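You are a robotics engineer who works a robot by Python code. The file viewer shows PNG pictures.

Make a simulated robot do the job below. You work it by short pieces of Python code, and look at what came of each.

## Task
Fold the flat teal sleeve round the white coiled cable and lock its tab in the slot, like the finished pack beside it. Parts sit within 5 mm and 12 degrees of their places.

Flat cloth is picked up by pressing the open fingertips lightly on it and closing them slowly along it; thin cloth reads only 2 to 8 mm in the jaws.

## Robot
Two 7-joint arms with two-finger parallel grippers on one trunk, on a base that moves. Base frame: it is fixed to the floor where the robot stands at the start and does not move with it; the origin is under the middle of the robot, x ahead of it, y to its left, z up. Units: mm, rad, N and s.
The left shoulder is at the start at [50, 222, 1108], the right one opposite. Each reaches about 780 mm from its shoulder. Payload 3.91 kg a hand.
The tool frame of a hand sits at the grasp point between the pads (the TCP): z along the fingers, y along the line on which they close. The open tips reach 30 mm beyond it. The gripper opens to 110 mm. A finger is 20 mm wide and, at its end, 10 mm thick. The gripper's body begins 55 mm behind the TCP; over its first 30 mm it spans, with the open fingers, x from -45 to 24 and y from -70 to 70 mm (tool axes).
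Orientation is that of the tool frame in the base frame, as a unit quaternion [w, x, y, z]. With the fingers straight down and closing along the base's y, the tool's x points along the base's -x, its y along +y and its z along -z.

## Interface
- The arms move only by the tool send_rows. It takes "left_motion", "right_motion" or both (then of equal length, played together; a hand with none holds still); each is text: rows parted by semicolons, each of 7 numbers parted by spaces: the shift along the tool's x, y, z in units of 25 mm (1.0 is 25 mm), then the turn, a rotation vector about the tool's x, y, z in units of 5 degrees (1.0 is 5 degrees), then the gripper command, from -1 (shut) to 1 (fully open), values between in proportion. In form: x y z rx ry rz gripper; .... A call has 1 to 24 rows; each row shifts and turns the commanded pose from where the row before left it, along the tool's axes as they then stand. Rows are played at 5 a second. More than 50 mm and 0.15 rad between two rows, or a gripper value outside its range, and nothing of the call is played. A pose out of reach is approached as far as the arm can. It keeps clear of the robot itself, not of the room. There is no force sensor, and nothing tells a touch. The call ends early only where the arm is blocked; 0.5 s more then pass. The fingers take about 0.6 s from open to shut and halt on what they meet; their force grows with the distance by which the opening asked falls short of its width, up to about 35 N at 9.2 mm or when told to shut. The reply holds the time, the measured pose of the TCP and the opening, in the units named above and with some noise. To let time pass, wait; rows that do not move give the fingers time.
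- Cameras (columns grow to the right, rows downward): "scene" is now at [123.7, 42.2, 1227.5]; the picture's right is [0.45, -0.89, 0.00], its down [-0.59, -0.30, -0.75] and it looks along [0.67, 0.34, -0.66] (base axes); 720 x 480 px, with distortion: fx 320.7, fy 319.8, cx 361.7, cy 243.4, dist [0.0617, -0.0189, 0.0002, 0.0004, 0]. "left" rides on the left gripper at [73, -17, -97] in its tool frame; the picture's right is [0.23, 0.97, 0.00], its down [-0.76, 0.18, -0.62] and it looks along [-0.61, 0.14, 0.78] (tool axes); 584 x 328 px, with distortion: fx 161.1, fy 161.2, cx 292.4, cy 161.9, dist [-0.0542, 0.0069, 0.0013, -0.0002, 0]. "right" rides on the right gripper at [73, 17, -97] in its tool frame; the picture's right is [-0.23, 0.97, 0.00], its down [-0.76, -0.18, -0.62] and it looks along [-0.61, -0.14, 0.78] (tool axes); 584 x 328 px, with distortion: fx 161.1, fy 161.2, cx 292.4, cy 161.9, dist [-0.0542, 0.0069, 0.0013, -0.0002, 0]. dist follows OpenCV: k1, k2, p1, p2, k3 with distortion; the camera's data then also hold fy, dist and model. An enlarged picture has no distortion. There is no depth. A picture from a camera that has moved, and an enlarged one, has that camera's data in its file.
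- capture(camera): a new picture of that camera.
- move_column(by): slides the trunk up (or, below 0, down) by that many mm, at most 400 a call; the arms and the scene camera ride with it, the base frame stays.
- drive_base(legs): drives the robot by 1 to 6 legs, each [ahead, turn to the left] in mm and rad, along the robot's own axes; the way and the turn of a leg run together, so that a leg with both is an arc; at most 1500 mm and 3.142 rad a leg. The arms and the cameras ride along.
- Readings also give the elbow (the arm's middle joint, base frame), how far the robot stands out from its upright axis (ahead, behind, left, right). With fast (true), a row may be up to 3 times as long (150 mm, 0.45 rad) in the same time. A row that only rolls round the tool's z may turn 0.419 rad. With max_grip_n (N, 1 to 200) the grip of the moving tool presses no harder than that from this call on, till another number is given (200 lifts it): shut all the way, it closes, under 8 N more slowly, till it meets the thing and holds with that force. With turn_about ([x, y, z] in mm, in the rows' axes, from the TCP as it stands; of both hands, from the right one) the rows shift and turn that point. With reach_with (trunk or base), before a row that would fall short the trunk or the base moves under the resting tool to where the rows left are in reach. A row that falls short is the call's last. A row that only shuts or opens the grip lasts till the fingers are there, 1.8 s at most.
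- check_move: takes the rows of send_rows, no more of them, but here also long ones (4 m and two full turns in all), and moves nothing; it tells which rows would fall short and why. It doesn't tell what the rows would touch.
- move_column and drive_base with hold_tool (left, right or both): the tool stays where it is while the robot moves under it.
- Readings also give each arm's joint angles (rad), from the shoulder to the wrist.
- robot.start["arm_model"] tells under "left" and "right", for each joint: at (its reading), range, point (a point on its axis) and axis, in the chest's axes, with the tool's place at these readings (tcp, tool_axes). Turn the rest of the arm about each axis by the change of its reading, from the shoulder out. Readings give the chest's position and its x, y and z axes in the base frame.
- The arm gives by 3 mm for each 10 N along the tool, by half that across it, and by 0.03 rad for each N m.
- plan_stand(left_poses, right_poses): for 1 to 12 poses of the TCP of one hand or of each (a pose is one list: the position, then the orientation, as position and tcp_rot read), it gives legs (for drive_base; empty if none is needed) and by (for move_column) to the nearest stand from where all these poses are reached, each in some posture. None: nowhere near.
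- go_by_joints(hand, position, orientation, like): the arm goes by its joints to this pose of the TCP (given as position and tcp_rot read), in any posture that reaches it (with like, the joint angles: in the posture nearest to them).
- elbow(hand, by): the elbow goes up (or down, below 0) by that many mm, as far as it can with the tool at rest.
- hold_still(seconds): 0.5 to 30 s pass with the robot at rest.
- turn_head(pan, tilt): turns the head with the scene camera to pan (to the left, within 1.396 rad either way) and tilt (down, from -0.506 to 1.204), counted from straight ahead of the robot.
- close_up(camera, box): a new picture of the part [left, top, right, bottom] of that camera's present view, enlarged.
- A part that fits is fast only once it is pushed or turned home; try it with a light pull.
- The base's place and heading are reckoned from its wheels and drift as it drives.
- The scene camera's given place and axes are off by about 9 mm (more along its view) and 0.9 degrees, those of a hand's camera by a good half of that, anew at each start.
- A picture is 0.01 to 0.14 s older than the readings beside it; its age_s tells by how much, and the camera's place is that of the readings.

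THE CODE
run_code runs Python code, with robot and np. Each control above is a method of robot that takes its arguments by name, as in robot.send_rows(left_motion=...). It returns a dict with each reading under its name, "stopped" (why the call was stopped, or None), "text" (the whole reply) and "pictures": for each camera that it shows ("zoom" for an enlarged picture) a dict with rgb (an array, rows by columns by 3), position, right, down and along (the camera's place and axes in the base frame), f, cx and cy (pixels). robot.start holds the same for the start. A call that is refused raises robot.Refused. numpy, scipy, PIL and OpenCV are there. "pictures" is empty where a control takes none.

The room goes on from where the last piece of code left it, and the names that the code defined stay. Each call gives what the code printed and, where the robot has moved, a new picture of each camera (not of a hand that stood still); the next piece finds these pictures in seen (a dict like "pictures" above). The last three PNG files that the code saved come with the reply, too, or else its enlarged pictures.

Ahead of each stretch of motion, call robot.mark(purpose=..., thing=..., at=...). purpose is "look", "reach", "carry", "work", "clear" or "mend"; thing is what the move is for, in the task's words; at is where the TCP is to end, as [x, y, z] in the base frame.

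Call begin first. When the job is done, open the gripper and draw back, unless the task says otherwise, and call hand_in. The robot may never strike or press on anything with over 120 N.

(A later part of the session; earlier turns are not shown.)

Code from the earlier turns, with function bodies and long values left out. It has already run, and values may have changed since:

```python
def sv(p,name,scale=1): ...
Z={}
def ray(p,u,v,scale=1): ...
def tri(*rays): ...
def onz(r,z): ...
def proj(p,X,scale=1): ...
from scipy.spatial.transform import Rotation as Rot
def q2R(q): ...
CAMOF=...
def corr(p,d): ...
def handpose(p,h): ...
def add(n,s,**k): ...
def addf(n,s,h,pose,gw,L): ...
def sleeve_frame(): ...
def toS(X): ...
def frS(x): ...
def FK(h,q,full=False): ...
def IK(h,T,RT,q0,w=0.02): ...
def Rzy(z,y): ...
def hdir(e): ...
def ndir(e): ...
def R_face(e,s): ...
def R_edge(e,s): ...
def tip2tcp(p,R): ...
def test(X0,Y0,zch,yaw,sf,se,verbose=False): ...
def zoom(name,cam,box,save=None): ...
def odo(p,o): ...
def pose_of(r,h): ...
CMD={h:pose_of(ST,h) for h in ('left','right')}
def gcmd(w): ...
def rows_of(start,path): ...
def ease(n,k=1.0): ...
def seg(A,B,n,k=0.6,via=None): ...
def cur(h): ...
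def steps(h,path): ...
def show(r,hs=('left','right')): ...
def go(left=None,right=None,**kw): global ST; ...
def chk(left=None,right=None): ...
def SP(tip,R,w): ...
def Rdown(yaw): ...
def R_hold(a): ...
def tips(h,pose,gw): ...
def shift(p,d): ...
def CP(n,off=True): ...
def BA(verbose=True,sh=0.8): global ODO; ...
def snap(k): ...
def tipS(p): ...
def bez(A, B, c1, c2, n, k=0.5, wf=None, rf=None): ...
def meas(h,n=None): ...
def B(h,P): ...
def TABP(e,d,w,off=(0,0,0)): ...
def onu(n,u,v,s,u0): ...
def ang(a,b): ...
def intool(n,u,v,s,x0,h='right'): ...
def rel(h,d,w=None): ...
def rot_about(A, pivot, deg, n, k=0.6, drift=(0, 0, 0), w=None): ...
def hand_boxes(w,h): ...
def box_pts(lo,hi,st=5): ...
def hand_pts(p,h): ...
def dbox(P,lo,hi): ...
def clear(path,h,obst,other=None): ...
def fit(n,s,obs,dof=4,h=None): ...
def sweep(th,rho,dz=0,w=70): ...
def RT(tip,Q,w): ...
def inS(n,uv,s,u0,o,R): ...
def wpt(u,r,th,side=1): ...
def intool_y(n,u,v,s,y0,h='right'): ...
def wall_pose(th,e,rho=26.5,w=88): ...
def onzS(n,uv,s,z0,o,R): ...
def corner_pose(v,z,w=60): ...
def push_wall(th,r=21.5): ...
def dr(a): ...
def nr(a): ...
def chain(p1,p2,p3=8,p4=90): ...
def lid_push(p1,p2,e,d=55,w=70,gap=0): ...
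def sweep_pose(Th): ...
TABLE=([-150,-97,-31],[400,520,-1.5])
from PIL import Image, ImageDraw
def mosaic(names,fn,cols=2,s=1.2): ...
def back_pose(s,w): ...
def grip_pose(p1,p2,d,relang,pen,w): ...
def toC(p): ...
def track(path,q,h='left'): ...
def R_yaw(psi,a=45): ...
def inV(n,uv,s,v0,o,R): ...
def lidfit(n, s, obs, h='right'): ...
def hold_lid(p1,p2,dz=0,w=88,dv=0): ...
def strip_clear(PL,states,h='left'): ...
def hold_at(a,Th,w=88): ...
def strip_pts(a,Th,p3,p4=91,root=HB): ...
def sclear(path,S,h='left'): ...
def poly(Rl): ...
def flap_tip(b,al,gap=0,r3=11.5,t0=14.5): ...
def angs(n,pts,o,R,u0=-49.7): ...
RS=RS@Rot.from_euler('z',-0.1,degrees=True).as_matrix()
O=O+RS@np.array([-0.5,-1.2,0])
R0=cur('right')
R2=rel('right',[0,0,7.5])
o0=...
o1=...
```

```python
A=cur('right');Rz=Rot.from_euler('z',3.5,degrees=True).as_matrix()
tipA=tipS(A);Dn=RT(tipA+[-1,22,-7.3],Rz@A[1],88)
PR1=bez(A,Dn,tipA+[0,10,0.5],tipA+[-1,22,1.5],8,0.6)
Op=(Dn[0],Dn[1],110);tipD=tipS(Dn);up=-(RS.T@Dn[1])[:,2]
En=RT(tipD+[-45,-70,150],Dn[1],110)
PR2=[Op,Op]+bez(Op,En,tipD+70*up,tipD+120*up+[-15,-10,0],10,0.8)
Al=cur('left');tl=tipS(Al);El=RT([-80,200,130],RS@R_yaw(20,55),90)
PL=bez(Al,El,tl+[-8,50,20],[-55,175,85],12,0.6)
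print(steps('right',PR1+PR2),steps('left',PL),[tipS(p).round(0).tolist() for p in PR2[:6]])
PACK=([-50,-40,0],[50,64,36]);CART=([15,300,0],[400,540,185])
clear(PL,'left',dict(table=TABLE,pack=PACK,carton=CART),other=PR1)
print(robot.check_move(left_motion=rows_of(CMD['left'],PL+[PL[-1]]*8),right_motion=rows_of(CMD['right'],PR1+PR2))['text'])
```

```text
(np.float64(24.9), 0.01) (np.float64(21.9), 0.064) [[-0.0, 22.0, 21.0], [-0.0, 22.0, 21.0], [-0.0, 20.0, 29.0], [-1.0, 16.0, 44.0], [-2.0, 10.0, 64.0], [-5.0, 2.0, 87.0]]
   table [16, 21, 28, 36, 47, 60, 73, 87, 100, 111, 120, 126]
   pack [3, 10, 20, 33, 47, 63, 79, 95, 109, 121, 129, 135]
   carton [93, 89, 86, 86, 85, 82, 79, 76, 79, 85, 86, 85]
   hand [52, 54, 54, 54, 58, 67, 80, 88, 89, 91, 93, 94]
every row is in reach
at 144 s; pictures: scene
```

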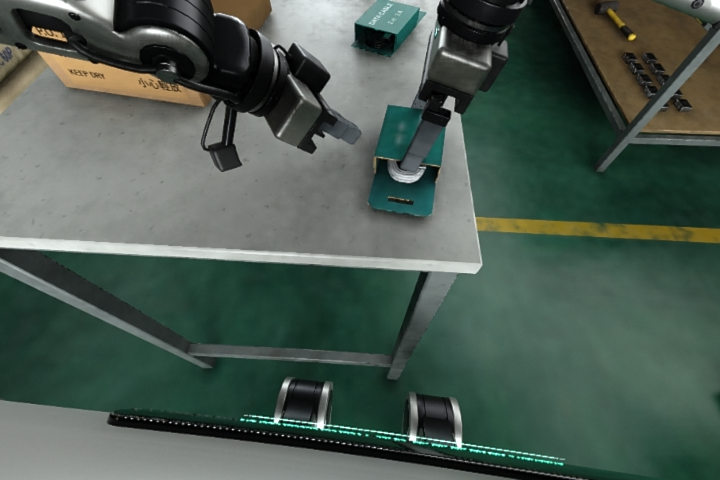

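```python
PR1=bez(A,Dn,tipA+[0,10,0.5],tipA+[-1,22,1.5],10,0.7)
PL=bez(Al,El,tl+[-8,50,20],[-55,175,85],10,0.6);print(steps('left',PL))
robot.mark(purpose='carry',thing='finished teal pack: set it down',at=[float(x) for x in Dn[0]])
r=go(left=PL,right=PR1)
zt=meas('right');print(zt)
if r['stopped'] is None and zt[0][2]<22.8:
    robot.mark(purpose='clear',thing='finished teal pack: let go and draw back',at=[float(x) for x in En[0]])
    r=go(right=PR2)
zoom('s71','scene',[330,90,460,225],2)
zoom('r71','right',[200,20,400,160],2)
```

```text
(np.float64(26.2), 0.077)
left tcp [564.5 246.3 955.5] err [ 0.5  0.4 -0.4] rot err [-0.1, -0.27, -0.04] tipS [-79.4 200.3 129.7] w 89.6 q [2.374, 1.237, -2.014, 2.438, -1.588, 1.14, -2.347]
right tcp [663.1  54.2 853.2] err [-0.7 -2.6  1.3] rot err [0.12, -0.17, -0.02] tipS [-1.1 19.3 22.7] w 98.4 q [1.477, 0.377, -1.391, 1.634, -1.583, 1.496, -0.3]
stopped None clock 146.4 chest [220.2, 12.5, 1018.9] [218.4, 10.7, 0.111]
(array([-1.1, 19.3, 22.7]), array([-1.6, 20.7, 21.6]))
left tcp [564.5 246.3 955.8] err [ 0.5  0.4 -0.1] rot err [-0.1, -0.27, -0.04] tipS [-79.4 200.3 130. ] w 89.6 q [2.375, 1.237, -2.012, 2.438, -1.587, 1.14, -2.349]
right tcp [ 620.1  -15.8 1000.7] err [-0.  -1.8 -1.2] rot err [0.21, -0.1, 0.08] tipS [-45.4 -49.8 170.2] w 110.3 q [1.714, 0.557, -1.175, 1.798, -1.279, 1.766, -0.211]
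stopped None clock 149.4 chest [220.2, 12.4, 1018.8] [218.4, 10.7, 0.111]
at 149 s; pictures: scene, right, left, s71.png, r71.png
```

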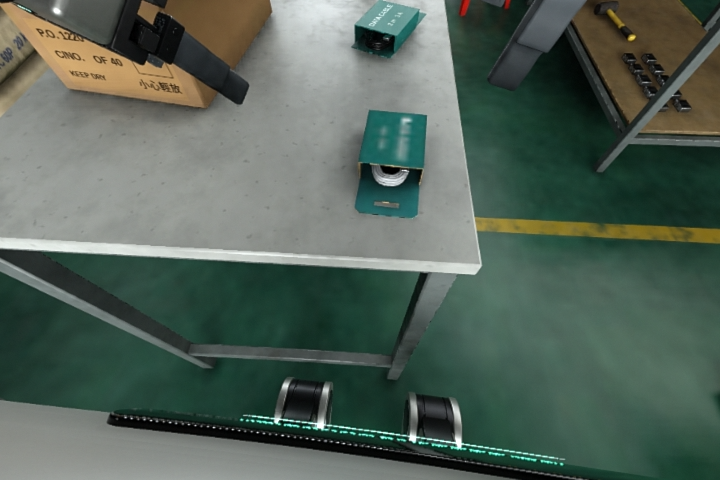

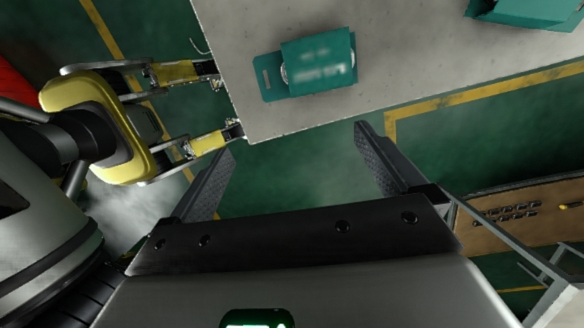

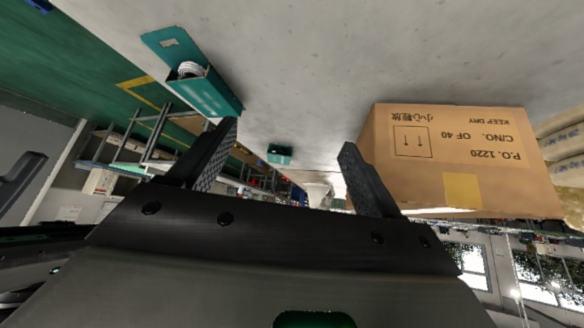

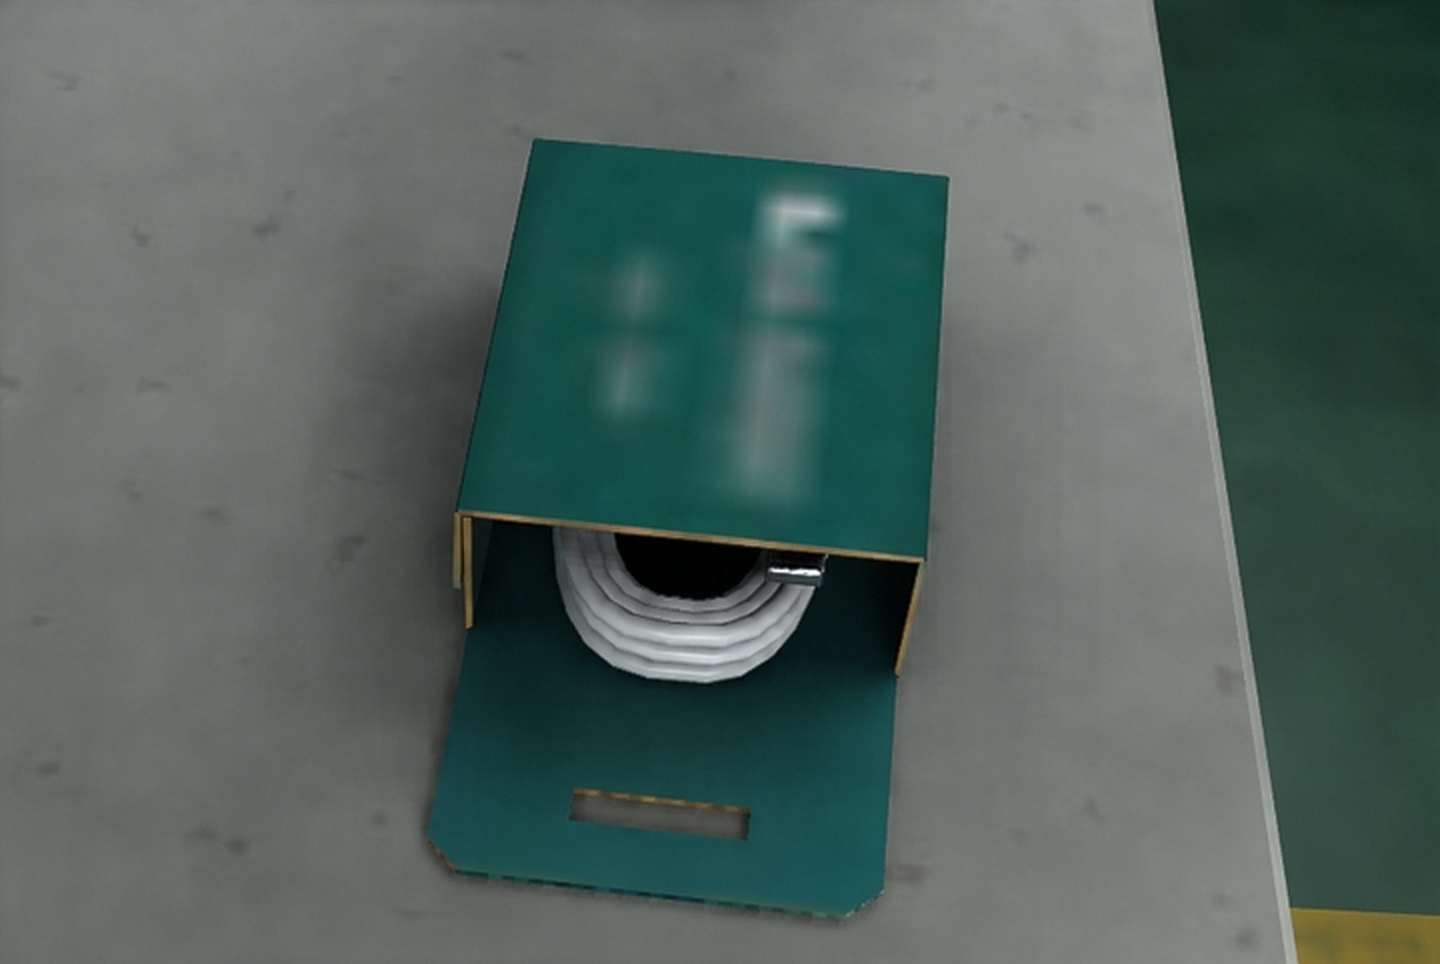

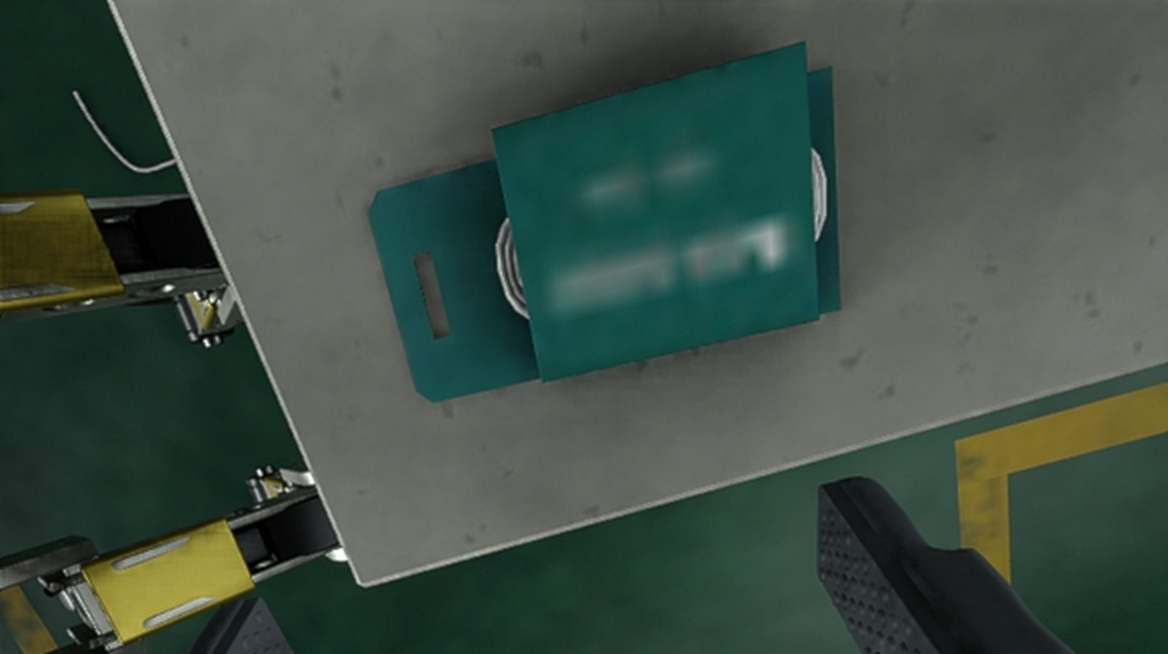

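```python
oS,RSs=fit('s71',2,[('Wnr',(470,627)),('Sn',(897,677)),('E4',(883,893)),('E3',(848,914)),('E2',(456,868)),('E1',(428,837)),('Hfr',(749,810)),('Hfl',(574,788))],dof=4)
P=angs('s71',dict(root=(897,676),a=(924,561),b=(459,513),c=(456,588),sr=(469,627),st=(467,517)),oS,RSs)
for nm,uv,z in [('near end',(700,682),2),('plug',(770,578),16),('plug',(822,582),16)]: print(nm,onzS('s71',uv,2,z,oS,RSs))
oR,RR=fit('r71',2,[('Bfl',(832,66)),('Bfr',(840,310)),('E1',(377,191)),('E2',(368,211)),('E3',(416,390)),('E4',(434,402))],dof=4)
for nm,uv in [('far',(828,195)),('far l',(812,146)),('far r',(816,241)),('near',(496,262)),('near l',(509,216)),('near r',(530,319))]: print(nm,onzS('r71',uv,2,10,oR,RR))
r=robot.hold_still(seconds=3)
zoom('s72','scene',[330,90,460,225],2)
zoom('l72','left',[160,45,260,130],2)
print(np.abs(Z['s72']['rgb'].astype(float)-Z['s71']['rgb']).mean())
```

```text
s71 sleeve offset [-0.9 21.2 -1.4] [3.31] rms 1.3
{'root': [-38.0, -0.2], 'a': [-38.1, 27.7], 'b': [40.0, 27.0], 'c': [40.6, 9.2], 'sr': [38.2, -0.2], 'st': [38.6, 26.3]}
   p1 89.8 len 27.9;   Th 180.5 len 78.0;   flap 268.1 len 17.8;  slot wall 89.2
near end [-58.4  -3.8   2. ]
plug [-45.7 -13.5  16. ]
plug [-45.3 -22.4  16. ]
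r71 sleeve offset [-0.7 21.8  0.6] [3.35] rms 0.5
   tip in sleeve [-48.8 -69.1 171.7] cmd [-45.4 -48.2 171.4] axes [[-0.009, 0.973, 0.232], [1.0, 0.008, 0.004], [0.002, 0.232, -0.973]]
far [60.  -0.2 10. ]
far l [55.4 15.2 10. ]
far r [ 55.3 -13.4  10. ]
near [-59.1   4.7  10. ]
near l [-51.   17.8  10. ]
near r [-50.9 -16.4  10. ]
1.6631589057937606
at 152 s; pictures: scene, s72.png, l72.png
```

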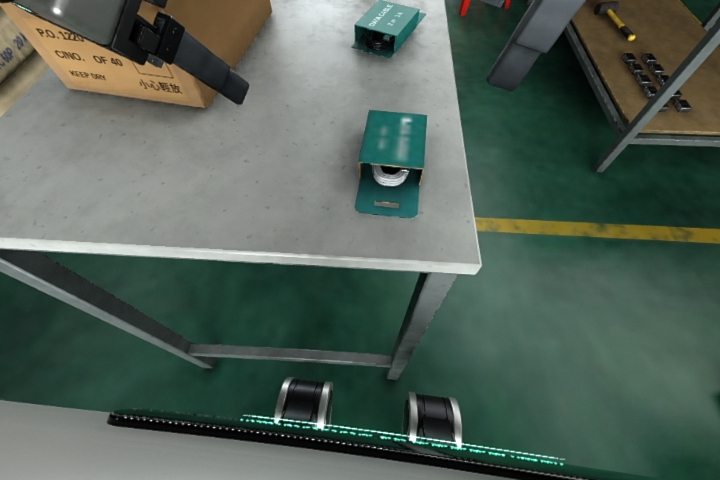

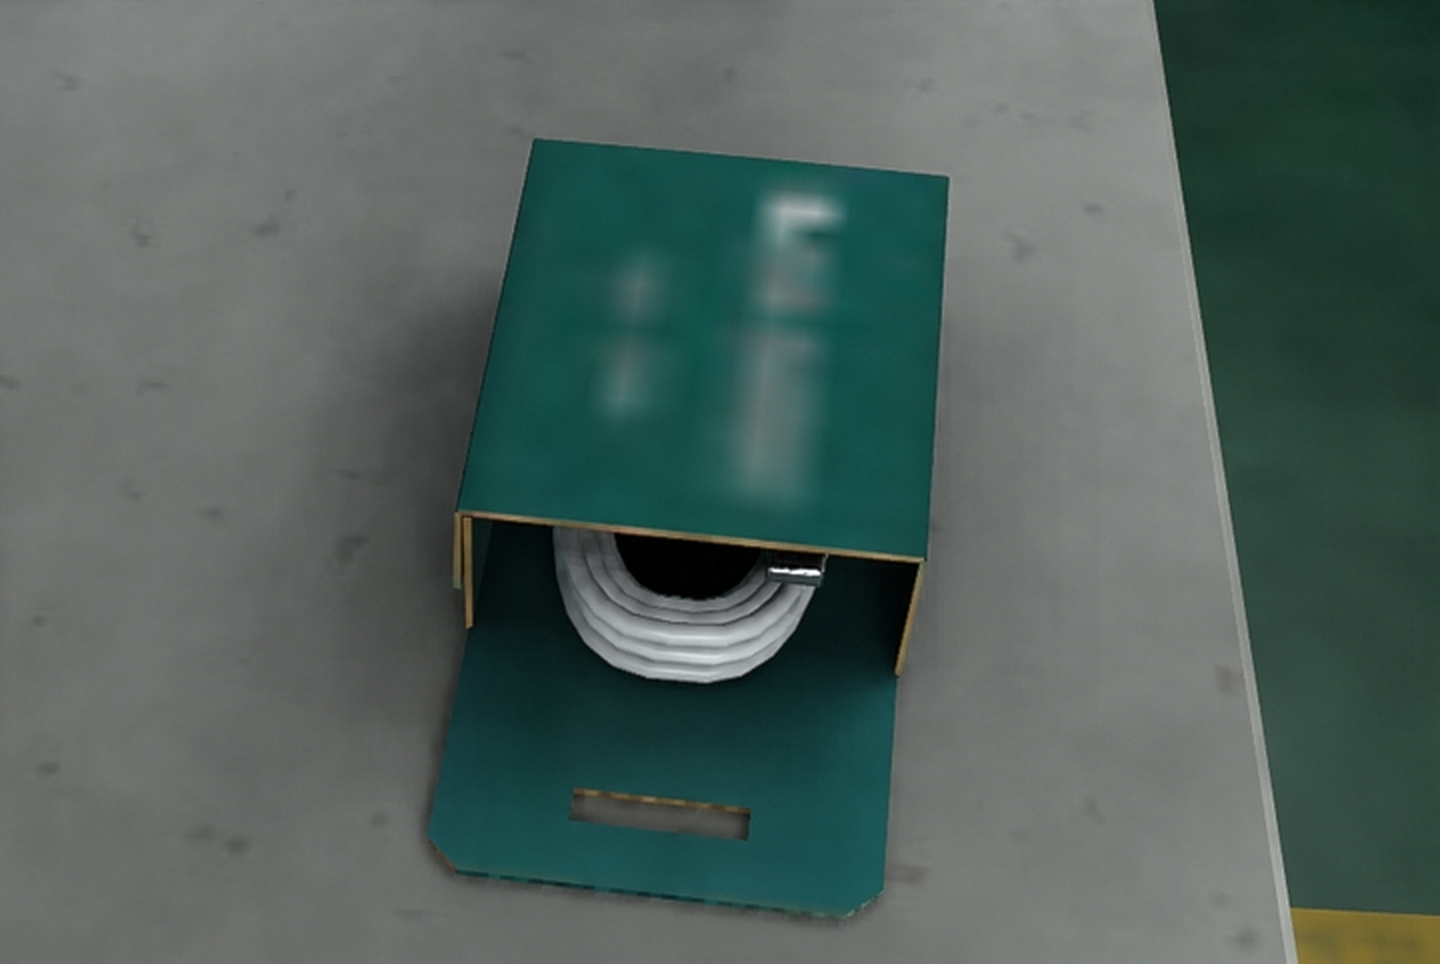

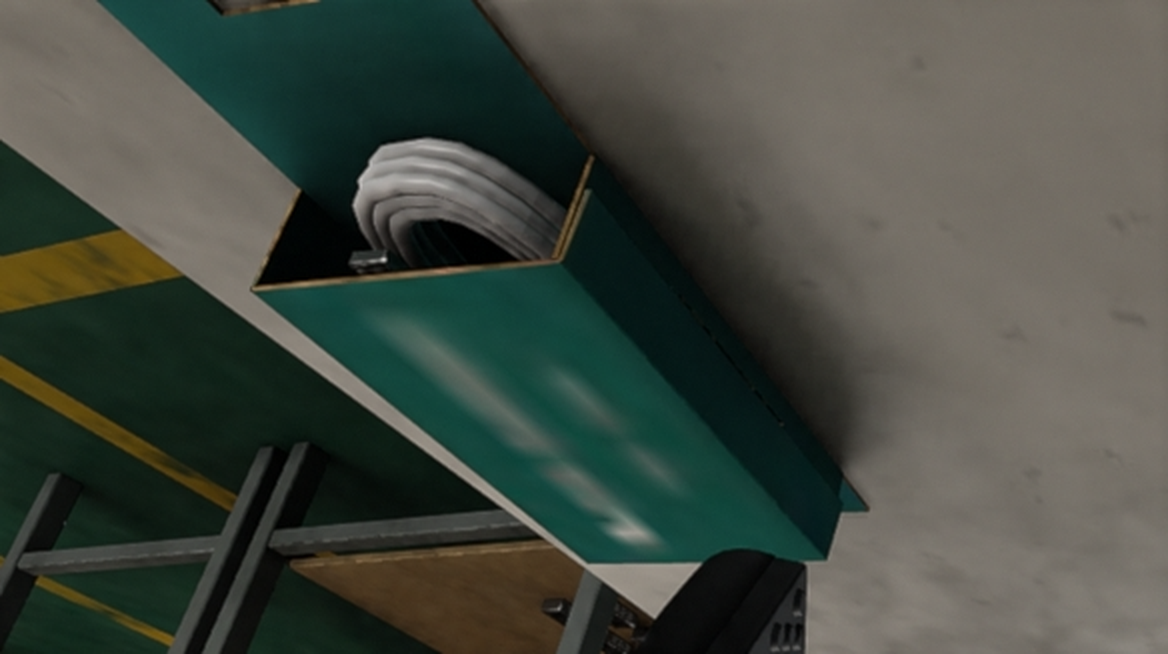

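Request:
hand_in()

```text
Handed in.
```

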